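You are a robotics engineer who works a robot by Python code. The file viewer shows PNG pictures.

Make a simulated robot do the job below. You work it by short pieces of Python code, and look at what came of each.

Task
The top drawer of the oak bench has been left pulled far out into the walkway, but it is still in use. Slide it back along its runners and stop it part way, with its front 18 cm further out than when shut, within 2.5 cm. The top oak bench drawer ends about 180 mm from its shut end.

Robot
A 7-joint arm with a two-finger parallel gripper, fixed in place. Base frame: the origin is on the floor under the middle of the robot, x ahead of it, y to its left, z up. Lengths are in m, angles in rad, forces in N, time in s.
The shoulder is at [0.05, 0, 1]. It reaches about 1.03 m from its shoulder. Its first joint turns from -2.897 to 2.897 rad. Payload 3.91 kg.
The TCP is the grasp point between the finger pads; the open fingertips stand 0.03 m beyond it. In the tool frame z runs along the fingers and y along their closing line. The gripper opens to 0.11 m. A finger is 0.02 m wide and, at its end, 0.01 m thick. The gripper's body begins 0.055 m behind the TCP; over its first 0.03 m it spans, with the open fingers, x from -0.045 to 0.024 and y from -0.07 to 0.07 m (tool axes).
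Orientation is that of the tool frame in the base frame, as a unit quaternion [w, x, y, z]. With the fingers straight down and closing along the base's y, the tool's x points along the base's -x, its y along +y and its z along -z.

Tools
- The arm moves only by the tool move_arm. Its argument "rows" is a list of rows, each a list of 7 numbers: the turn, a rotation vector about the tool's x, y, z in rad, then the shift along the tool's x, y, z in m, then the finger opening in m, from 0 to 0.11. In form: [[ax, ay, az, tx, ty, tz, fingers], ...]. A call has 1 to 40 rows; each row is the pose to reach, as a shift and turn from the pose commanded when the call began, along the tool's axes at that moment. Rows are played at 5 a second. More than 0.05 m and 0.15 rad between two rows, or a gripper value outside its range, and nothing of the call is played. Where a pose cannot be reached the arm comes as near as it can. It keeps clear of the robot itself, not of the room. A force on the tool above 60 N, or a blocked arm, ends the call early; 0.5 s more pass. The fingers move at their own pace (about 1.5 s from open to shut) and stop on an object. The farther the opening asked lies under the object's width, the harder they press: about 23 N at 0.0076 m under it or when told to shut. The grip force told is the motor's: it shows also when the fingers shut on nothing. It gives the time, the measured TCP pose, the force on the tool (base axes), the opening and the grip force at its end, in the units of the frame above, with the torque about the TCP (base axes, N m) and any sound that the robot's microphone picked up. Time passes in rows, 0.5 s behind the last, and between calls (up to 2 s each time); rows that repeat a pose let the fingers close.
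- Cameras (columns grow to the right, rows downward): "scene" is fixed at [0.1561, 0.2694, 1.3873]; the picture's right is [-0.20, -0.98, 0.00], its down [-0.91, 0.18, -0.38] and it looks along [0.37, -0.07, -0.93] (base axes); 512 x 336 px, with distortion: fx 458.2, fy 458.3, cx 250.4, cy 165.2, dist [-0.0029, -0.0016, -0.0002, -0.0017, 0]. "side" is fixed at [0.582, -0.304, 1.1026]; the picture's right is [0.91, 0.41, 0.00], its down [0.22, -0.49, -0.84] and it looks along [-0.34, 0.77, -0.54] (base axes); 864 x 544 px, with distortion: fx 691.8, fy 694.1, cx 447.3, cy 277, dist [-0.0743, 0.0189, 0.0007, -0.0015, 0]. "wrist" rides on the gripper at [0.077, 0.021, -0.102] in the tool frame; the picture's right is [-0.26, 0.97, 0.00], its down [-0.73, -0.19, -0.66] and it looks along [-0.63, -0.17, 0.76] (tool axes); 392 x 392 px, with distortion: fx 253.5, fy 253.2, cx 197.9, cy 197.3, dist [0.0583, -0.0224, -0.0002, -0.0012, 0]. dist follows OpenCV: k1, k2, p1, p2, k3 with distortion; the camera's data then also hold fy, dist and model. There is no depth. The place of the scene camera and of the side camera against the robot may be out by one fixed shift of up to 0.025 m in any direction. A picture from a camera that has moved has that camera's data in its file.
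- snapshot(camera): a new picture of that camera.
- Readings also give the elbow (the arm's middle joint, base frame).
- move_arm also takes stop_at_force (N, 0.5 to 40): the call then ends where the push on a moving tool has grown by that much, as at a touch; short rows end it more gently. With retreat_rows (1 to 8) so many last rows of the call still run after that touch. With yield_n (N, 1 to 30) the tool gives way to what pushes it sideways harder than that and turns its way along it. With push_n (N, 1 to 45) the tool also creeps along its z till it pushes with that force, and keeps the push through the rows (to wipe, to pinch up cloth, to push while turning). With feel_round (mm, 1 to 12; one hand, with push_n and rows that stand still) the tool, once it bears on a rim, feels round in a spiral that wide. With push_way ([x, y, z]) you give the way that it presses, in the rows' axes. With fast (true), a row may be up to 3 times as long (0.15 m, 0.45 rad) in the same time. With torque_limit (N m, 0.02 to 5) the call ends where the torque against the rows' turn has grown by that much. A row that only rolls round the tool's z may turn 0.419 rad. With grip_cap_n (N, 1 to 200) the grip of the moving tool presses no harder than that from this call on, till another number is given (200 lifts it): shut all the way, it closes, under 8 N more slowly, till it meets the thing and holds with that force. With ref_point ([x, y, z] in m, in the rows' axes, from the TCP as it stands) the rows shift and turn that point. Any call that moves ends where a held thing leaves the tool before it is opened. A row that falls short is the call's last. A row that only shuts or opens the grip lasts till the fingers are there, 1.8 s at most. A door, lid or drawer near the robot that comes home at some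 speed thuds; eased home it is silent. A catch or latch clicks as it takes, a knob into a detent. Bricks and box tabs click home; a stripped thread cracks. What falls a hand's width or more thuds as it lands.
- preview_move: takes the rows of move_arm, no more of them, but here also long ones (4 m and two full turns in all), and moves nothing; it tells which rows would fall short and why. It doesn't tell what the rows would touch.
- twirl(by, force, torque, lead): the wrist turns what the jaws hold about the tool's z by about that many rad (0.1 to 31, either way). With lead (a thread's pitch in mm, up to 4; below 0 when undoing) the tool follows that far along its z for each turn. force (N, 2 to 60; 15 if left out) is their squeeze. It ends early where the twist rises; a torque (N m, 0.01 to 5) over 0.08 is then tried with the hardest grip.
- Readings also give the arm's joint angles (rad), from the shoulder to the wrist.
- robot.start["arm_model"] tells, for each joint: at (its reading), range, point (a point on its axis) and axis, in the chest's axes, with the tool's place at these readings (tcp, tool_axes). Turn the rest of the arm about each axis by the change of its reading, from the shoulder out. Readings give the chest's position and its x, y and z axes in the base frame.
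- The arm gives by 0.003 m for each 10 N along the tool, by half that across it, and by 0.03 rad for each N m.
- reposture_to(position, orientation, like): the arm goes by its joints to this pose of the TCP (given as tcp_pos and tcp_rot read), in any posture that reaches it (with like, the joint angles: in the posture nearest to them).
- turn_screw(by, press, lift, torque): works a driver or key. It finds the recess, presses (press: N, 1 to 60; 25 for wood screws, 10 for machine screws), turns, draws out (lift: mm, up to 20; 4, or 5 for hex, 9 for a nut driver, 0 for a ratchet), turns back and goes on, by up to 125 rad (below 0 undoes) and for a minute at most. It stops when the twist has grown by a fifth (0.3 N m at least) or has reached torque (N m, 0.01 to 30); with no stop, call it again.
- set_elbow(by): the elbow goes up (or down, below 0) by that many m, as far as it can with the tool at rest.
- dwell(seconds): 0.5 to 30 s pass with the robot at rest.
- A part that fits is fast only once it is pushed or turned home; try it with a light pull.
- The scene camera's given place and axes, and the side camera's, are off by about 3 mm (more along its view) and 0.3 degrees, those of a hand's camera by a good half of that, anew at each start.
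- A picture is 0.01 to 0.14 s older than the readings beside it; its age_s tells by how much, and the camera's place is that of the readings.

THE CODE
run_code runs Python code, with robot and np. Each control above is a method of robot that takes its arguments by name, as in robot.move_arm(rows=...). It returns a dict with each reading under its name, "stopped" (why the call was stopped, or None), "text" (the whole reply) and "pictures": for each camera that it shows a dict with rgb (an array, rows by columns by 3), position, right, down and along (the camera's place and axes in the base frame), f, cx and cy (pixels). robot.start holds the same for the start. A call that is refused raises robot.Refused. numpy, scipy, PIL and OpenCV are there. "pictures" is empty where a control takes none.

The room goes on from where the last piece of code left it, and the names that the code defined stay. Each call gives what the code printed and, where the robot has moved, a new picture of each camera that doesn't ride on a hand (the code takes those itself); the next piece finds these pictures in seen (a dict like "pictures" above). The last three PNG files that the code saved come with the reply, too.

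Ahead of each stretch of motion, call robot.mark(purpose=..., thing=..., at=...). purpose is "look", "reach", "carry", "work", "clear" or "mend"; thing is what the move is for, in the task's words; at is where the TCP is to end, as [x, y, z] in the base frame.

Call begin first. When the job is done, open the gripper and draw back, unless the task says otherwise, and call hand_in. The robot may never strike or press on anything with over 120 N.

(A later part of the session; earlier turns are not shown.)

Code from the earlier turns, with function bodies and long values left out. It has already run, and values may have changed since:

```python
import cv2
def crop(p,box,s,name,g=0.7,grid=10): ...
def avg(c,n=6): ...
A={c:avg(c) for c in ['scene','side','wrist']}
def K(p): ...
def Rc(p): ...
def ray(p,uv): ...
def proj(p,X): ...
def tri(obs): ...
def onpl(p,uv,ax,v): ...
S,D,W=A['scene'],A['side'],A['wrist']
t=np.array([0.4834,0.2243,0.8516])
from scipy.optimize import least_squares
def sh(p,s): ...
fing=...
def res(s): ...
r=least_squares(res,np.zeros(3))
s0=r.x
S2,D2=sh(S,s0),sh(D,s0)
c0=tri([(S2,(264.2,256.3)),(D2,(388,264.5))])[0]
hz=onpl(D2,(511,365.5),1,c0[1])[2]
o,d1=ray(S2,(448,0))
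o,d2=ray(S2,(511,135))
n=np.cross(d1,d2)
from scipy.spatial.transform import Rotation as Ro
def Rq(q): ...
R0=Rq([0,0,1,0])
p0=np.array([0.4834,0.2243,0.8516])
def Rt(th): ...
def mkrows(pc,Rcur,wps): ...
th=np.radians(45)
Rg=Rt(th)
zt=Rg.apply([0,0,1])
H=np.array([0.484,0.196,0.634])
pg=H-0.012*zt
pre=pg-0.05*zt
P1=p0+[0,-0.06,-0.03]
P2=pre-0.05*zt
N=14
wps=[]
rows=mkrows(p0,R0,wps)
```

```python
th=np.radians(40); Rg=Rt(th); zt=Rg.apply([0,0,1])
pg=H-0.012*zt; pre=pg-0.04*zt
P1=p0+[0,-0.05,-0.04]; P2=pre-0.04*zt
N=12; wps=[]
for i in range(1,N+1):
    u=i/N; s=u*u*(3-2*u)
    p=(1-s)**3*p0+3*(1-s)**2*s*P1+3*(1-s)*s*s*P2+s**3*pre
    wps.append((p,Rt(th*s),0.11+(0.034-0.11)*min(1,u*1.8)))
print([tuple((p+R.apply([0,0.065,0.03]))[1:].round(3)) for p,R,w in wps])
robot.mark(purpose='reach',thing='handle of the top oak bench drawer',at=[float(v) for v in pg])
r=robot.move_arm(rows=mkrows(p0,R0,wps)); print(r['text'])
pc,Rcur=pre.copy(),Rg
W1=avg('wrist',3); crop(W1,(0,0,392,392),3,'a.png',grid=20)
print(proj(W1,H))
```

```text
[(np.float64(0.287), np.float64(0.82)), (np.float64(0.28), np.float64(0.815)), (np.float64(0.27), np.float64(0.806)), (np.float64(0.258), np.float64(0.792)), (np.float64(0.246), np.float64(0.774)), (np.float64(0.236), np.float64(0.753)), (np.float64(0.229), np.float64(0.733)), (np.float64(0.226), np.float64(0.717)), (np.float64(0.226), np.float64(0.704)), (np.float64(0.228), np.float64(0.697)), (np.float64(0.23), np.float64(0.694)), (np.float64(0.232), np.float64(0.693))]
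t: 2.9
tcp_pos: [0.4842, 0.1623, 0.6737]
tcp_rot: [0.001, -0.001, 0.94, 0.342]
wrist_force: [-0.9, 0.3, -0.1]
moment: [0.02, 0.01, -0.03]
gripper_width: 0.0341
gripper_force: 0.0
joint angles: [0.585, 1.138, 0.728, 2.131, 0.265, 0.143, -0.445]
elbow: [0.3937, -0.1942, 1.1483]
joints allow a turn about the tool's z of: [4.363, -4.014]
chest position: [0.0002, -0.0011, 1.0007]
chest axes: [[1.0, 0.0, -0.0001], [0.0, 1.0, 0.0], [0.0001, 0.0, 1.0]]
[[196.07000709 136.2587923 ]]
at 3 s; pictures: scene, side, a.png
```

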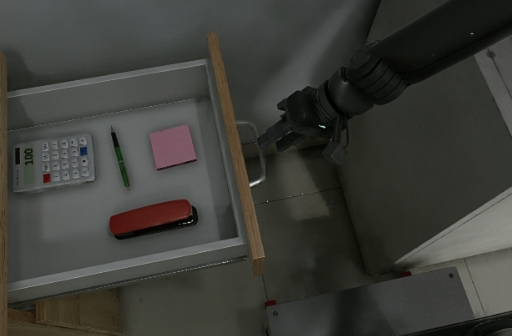

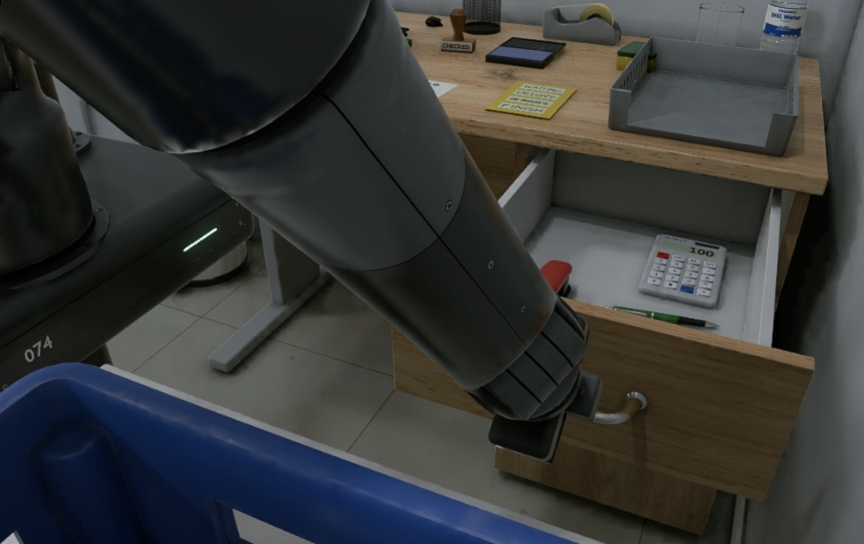

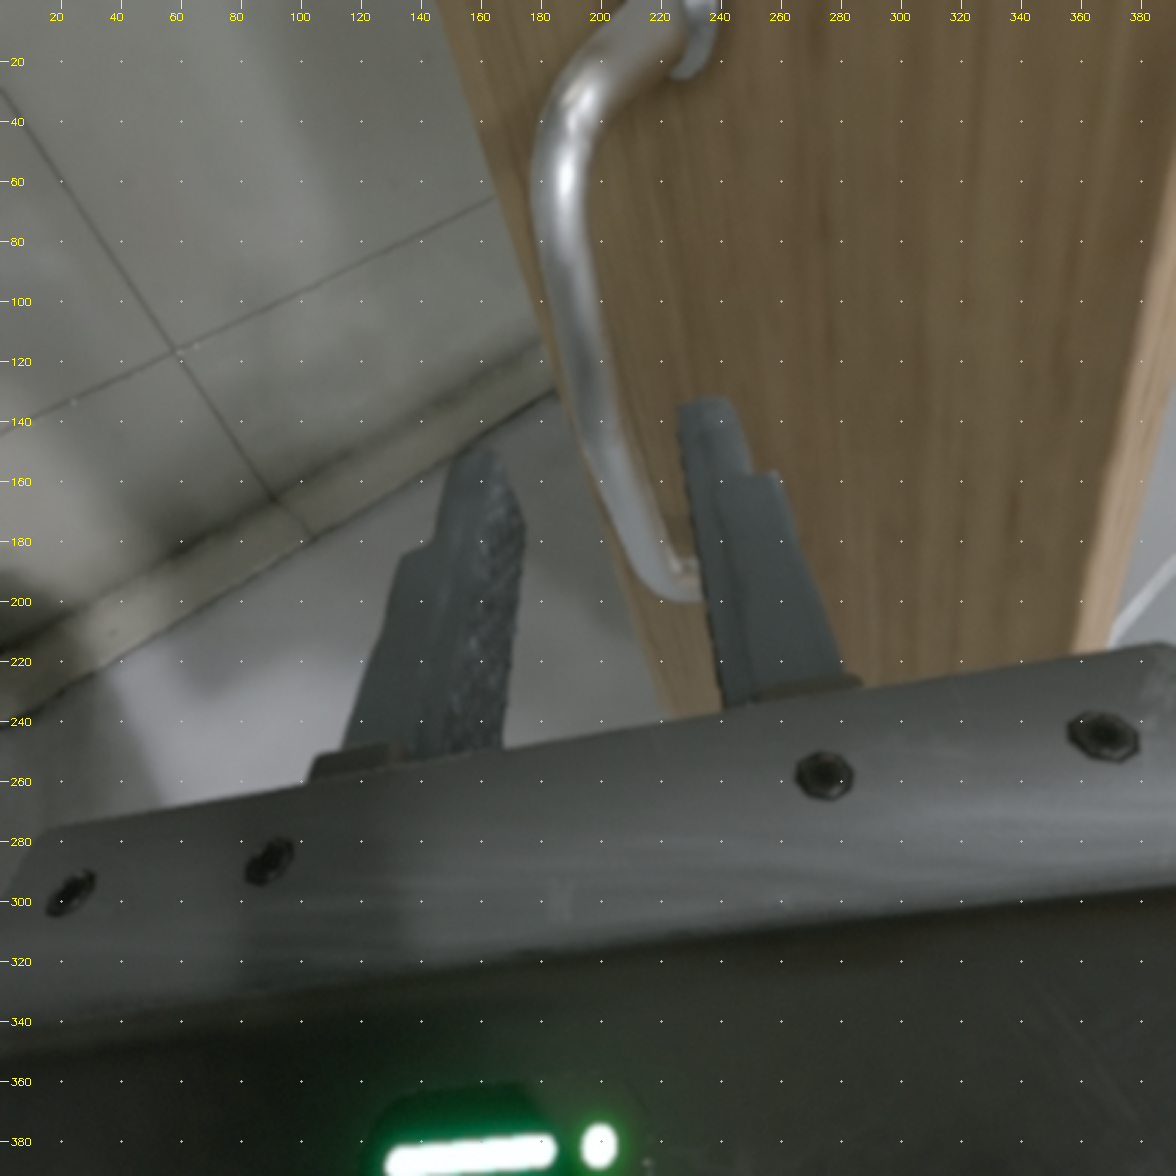

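```python
robot.mark(purpose='reach',thing='handle of the top oak bench drawer',at=[float(v) for v in pg])
rows=[[0,0,0,0,0,z,0.034] for z in (0.010,0.024,0.035,0.04)]+[[0,0,0,0,0,0.04,0.0]]
r=robot.move_arm(rows=rows); print(r['text'])
pc=pg.copy()
W2=avg('wrist',2); crop(W2,(0,0,392,392),3,'a.png',grid=20)
```

```text
t: 4.9
tcp_pos: [0.485, 0.1885, 0.6436]
tcp_rot: [-0.001, 0.003, 0.939, 0.343]
wrist_force: [0.2, 3.7, 4.2]
moment: [0.11, 0.17, -0.2]
gripper_width: 0.0121
gripper_force: 23.0
joint angles: [0.525, 1.218, 0.717, 2.091, 0.265, 0.087, -0.442]
elbow: [0.4152, -0.1815, 1.1145]
joints allow a turn about the tool's z of: [4.363, -4.014]
chest position: [0.0001, -0.0011, 1.0007]
chest axes: [[1.0, 0.0, 0.0], [0.0, 1.0, 0.0], [0.0, 0.0, 1.0]]
at 5 s; pictures: scene, side, a.png
```

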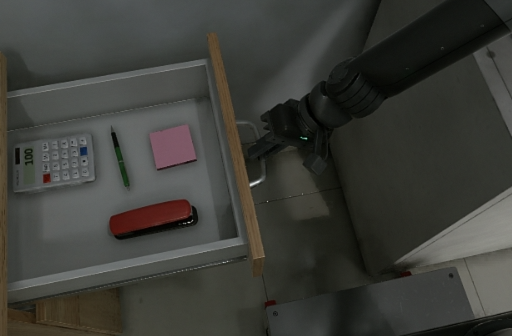

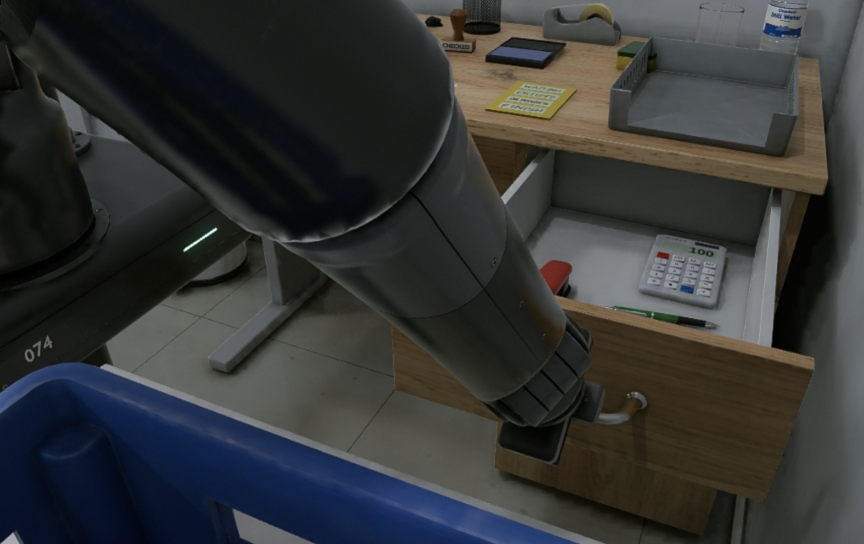

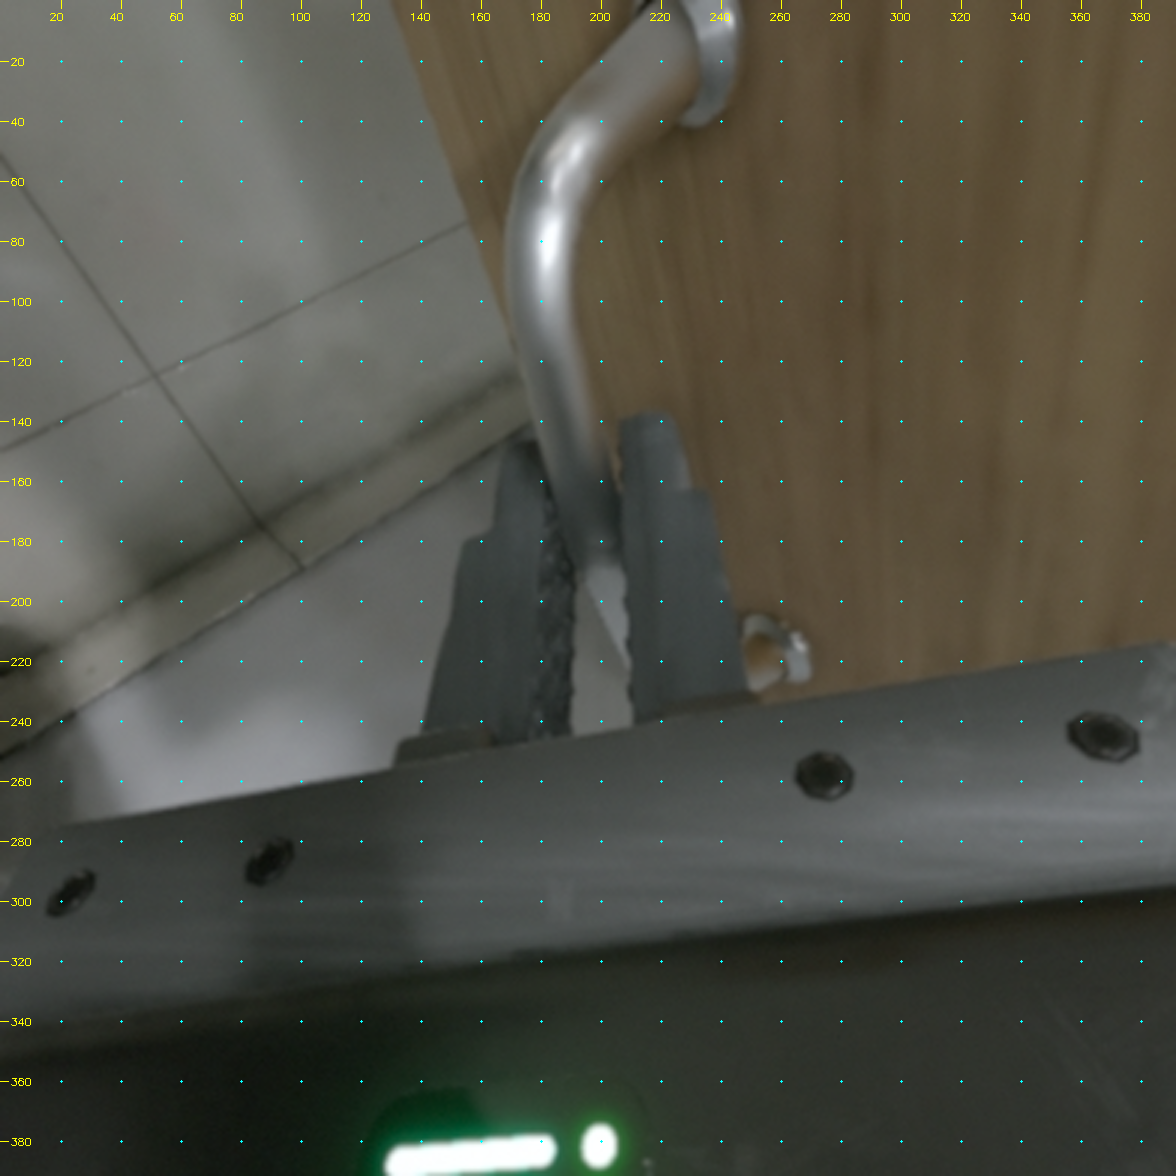

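```python
pe=pg+[0,0.204,0.0005]
N=20; wps=[(pg+(pe-pg)*((i/N)**2*(3-2*i/N)),Rg,0.0) for i in range(1,N+1)]
robot.mark(purpose='work',thing='top oak bench drawer',at=[float(v) for v in pe])
r=robot.move_arm(rows=mkrows(pc,Rg,wps)); print(r['text'])
pc=pe.copy()
S3=sh(avg('scene',4),s0); D3=sh(avg('side',4),s0); W3=avg('wrist',1)
crop(S3,(0,230,170,336),8,'a.png',g=0.55)
crop(D3,(700,130,864,400),4,'b.png',g=0.55,grid=10)
crop(W3,(0,0,392,392),2,'c.png',grid=20)
```

```text
t: 9.1
tcp_pos: [0.4831, 0.3893, 0.6436]
tcp_rot: [-0.003, 0.006, 0.94, 0.34]
wrist_force: [-4.7, -7.2, 2.1]
moment: [-0.02, 0.26, -0.21]
gripper_width: 0.012
gripper_force: 23.3
joint angles: [0.082, 1.253, 0.745, 1.899, 0.415, -0.037, -0.251]
elbow: [0.4594, -0.0095, 1.1013]
joints allow a turn about the tool's z of: [4.712, -4.887]
chest position: [0.0001, -0.0011, 1.0007]
chest axes: [[1.0, 0.0, 0.0], [0.0, 1.0, 0.0001], [0.0, -0.0001, 1.0]]
at 9 s; pictures: scene, side, a.png, b.png, c.png
```

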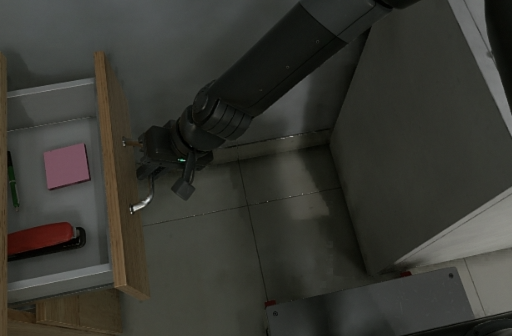

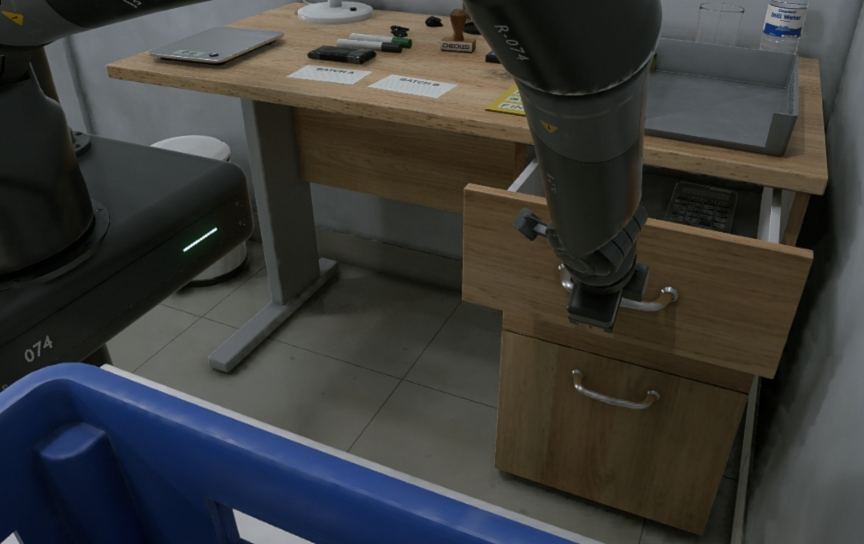

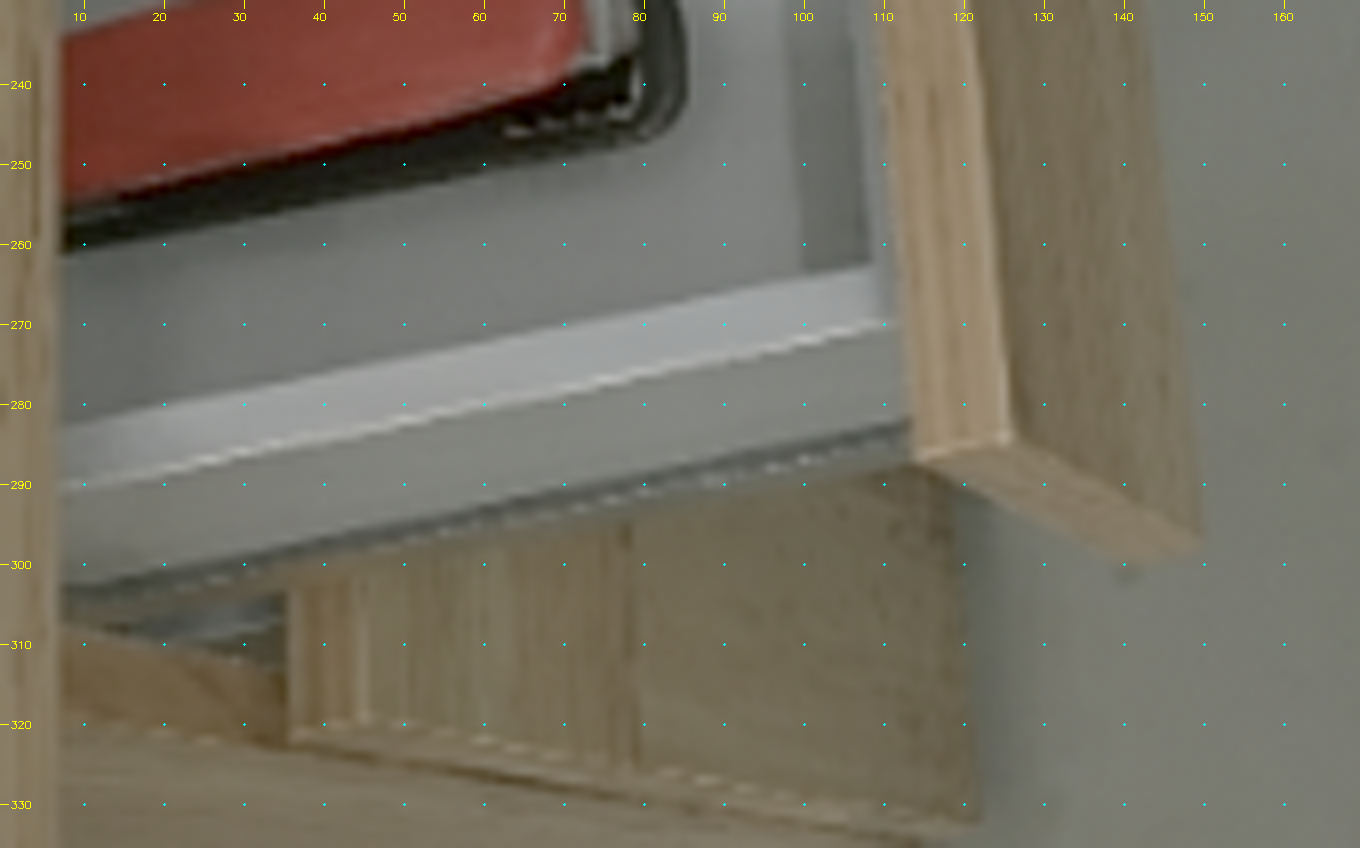

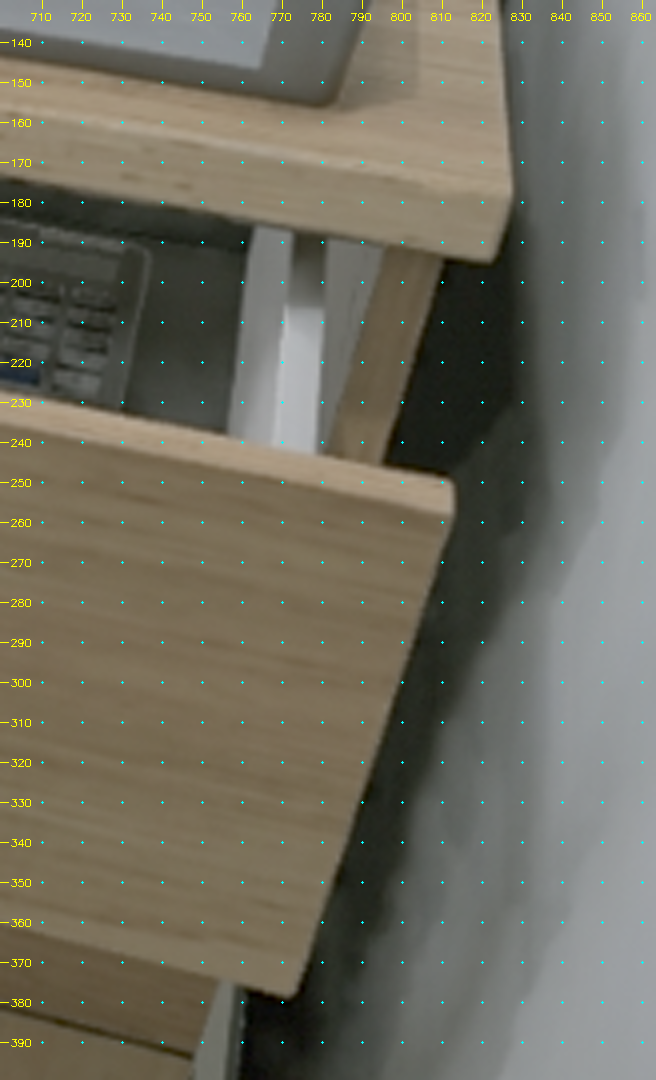

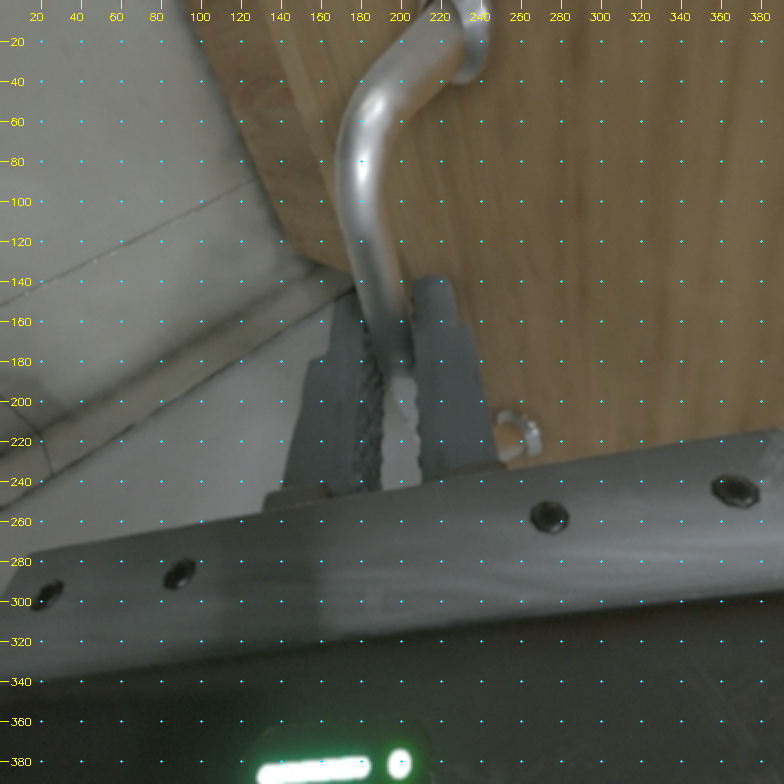

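```python
crop(D3,(440,170,560,350),6,'a.png',g=0.6)
print('top corner',tri([(S3,(126,284.3)),(D3,(464,188.5))]),onpl(S3,(126,284.3),2,c0[2]))
print('bot corner',tri([(S3,(150,297.7)),(D3,(462.5,301))]))
print('far top',onpl(D3,(813,258.5),2,c0[2]))
print('lower gap',tri([(S3,(79,325)),(D3,(501.5,329))]))
```

```text
top corner (array([0.2806, 0.4345, 0.7201]), [0.0011, 0.0011]) [0.2795 0.4338 0.7206]
bot corner (array([0.2806, 0.4354, 0.5487]), [0.0009, 0.0009])
far top [0.6889 0.433  0.7206]
lower gap (array([0.2795, 0.6177, 0.3748]), [0.0001, 0.0001])
at 9 s; pictures: a.png
```

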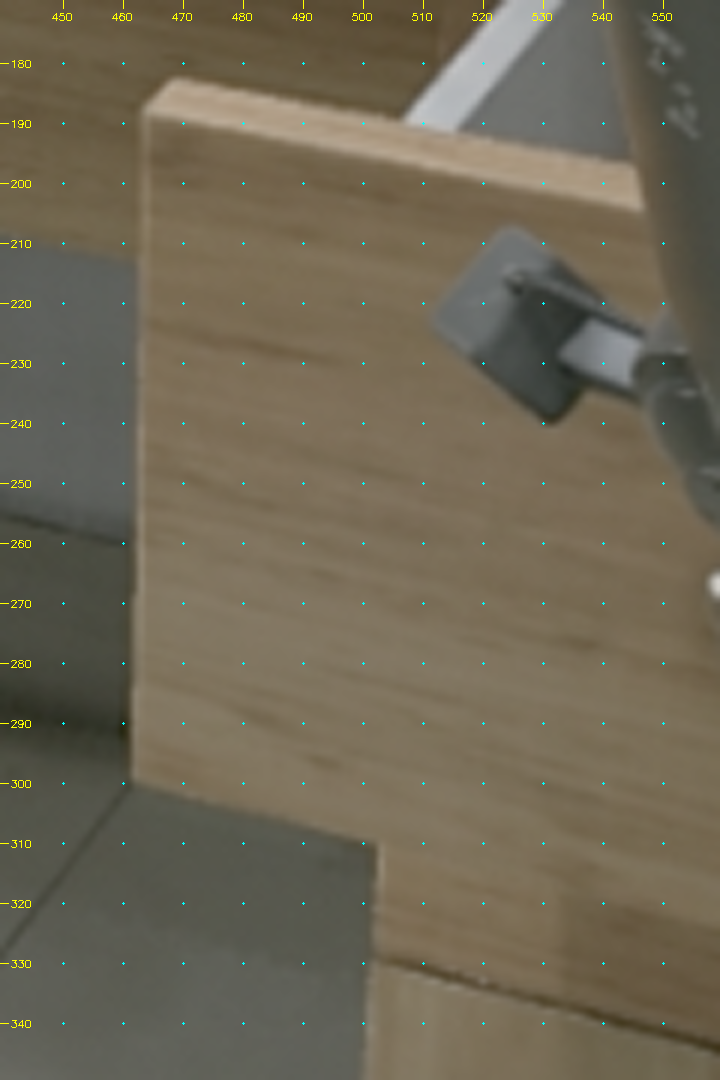

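```python
pf=pc-0.13*zt
robot.mark(purpose='clear',thing='top oak bench drawer',at=[float(v) for v in pf])
rows=[[0,0,0,0,0,0,0.032]]+[[0,0,0,0,0,-z,w] for z,w in ((0.008,0.032),(0.028,0.032),(0.058,0.04),(0.092,0.055),(0.118,0.07),(0.13,0.08))]
r=robot.move_arm(rows=rows); print(r['text'])
S4=sh(avg('scene',4),s0); D4=sh(avg('side',4),s0)
crop(S4,(0,230,170,336),8,'a.png',g=0.55)
def shift(a,b,box):
    x0,y0,x1,y1=box; f=lambda p:p['rgb'][y0:y1,x0:x1,0].astype(np.float32)-p['rgb'][y0:y1,x0:x1,2].astype(np.float32)
    return cv2.findTransformECC(f(a),f(b),np.eye(2,3,dtype=np.float32),cv2.MOTION_TRANSLATION)[1][:,2]
print('front moved px',shift(S3,S4,(100,250,160,305)),shift(D3,D4,(770,235,830,300)))
```

```text
t: 11.8
tcp_pos: [0.4834, 0.3081, 0.7435]
tcp_rot: [0.002, 0.001, 0.94, 0.342]
wrist_force: [0.6, 0.5, -0.6]
moment: [-0.03, -0.02, 0.01]
gripper_width: 0.0794
gripper_force: 0.1
joint angles: [0.29, 1.002, 0.808, 2.1, 0.412, 0.075, -0.234]
elbow: [0.4105, -0.0784, 1.2018]
joints allow a turn about the tool's z of: [4.014, -4.363]
chest position: [0.0002, -0.0011, 1.0007]
chest axes: [[1.0, 0.0, -0.0001], [0.0, 1.0, 0.0], [0.0001, 0.0, 1.0]]
front moved px [-0.28513336 -0.00326666] [-0.00720465 -0.00514867]
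at 12 s; pictures: scene, side, a.png
```

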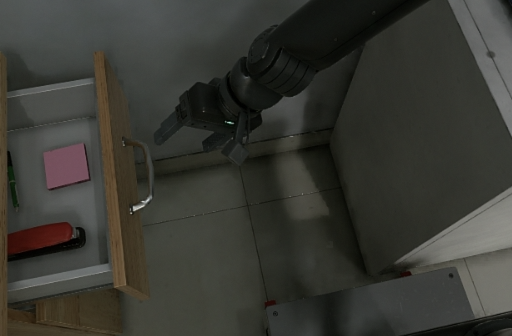

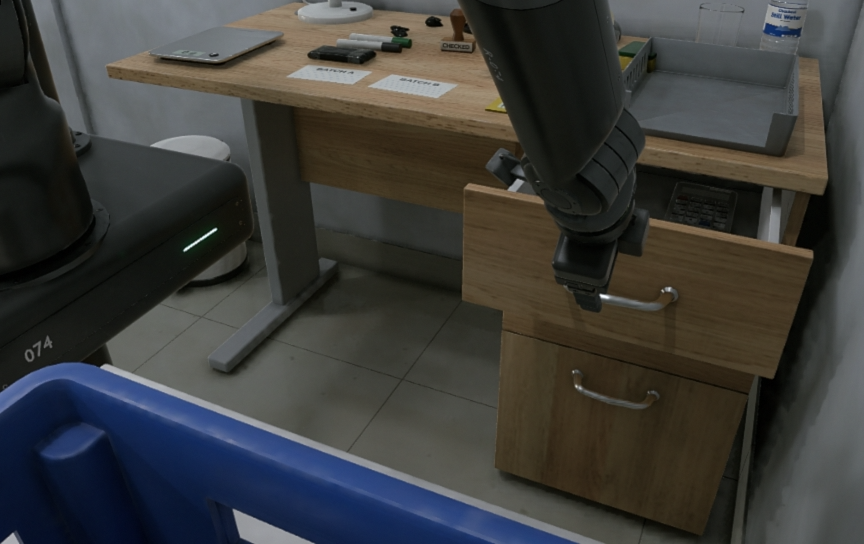

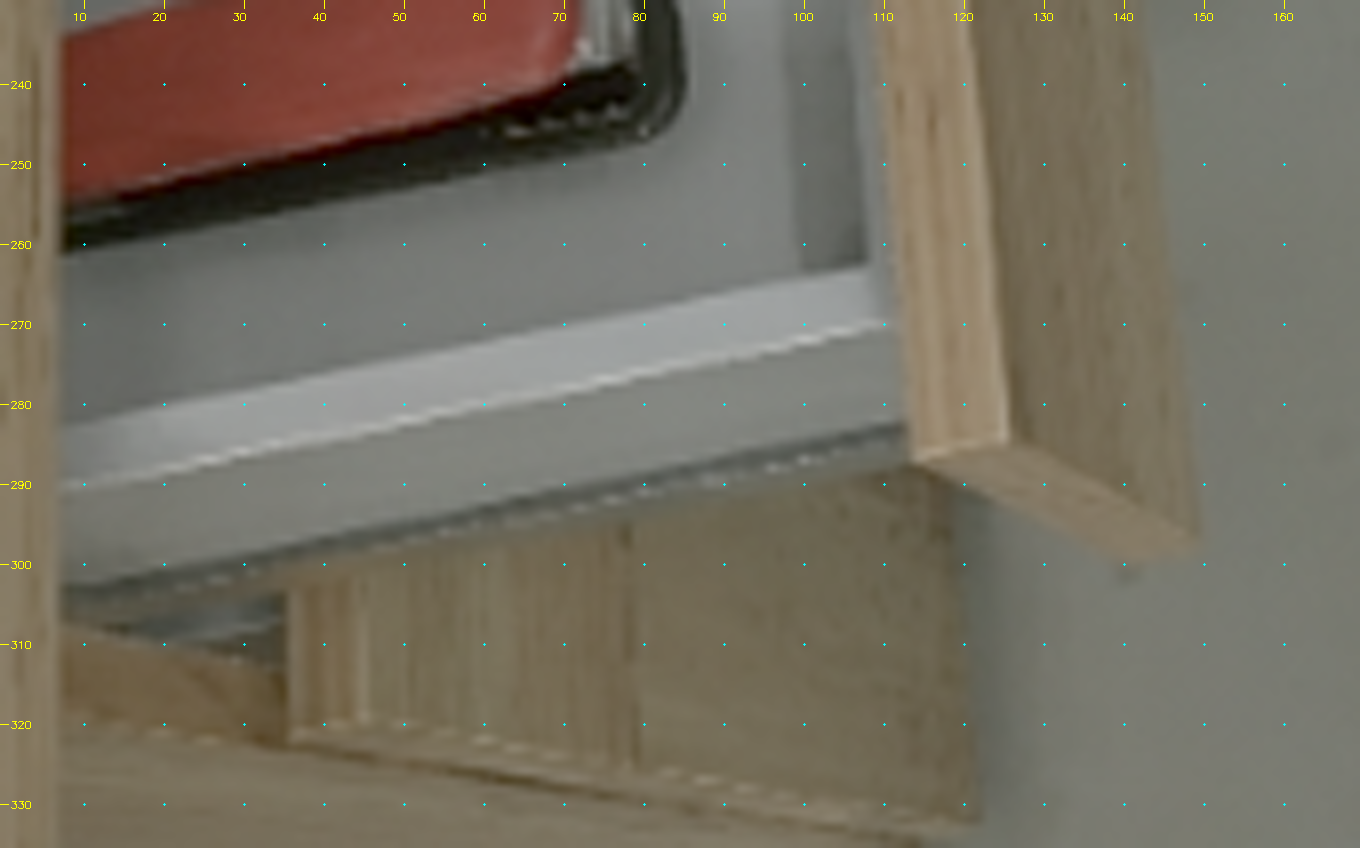

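Request:
hand_in()

```text
Handed in.
```

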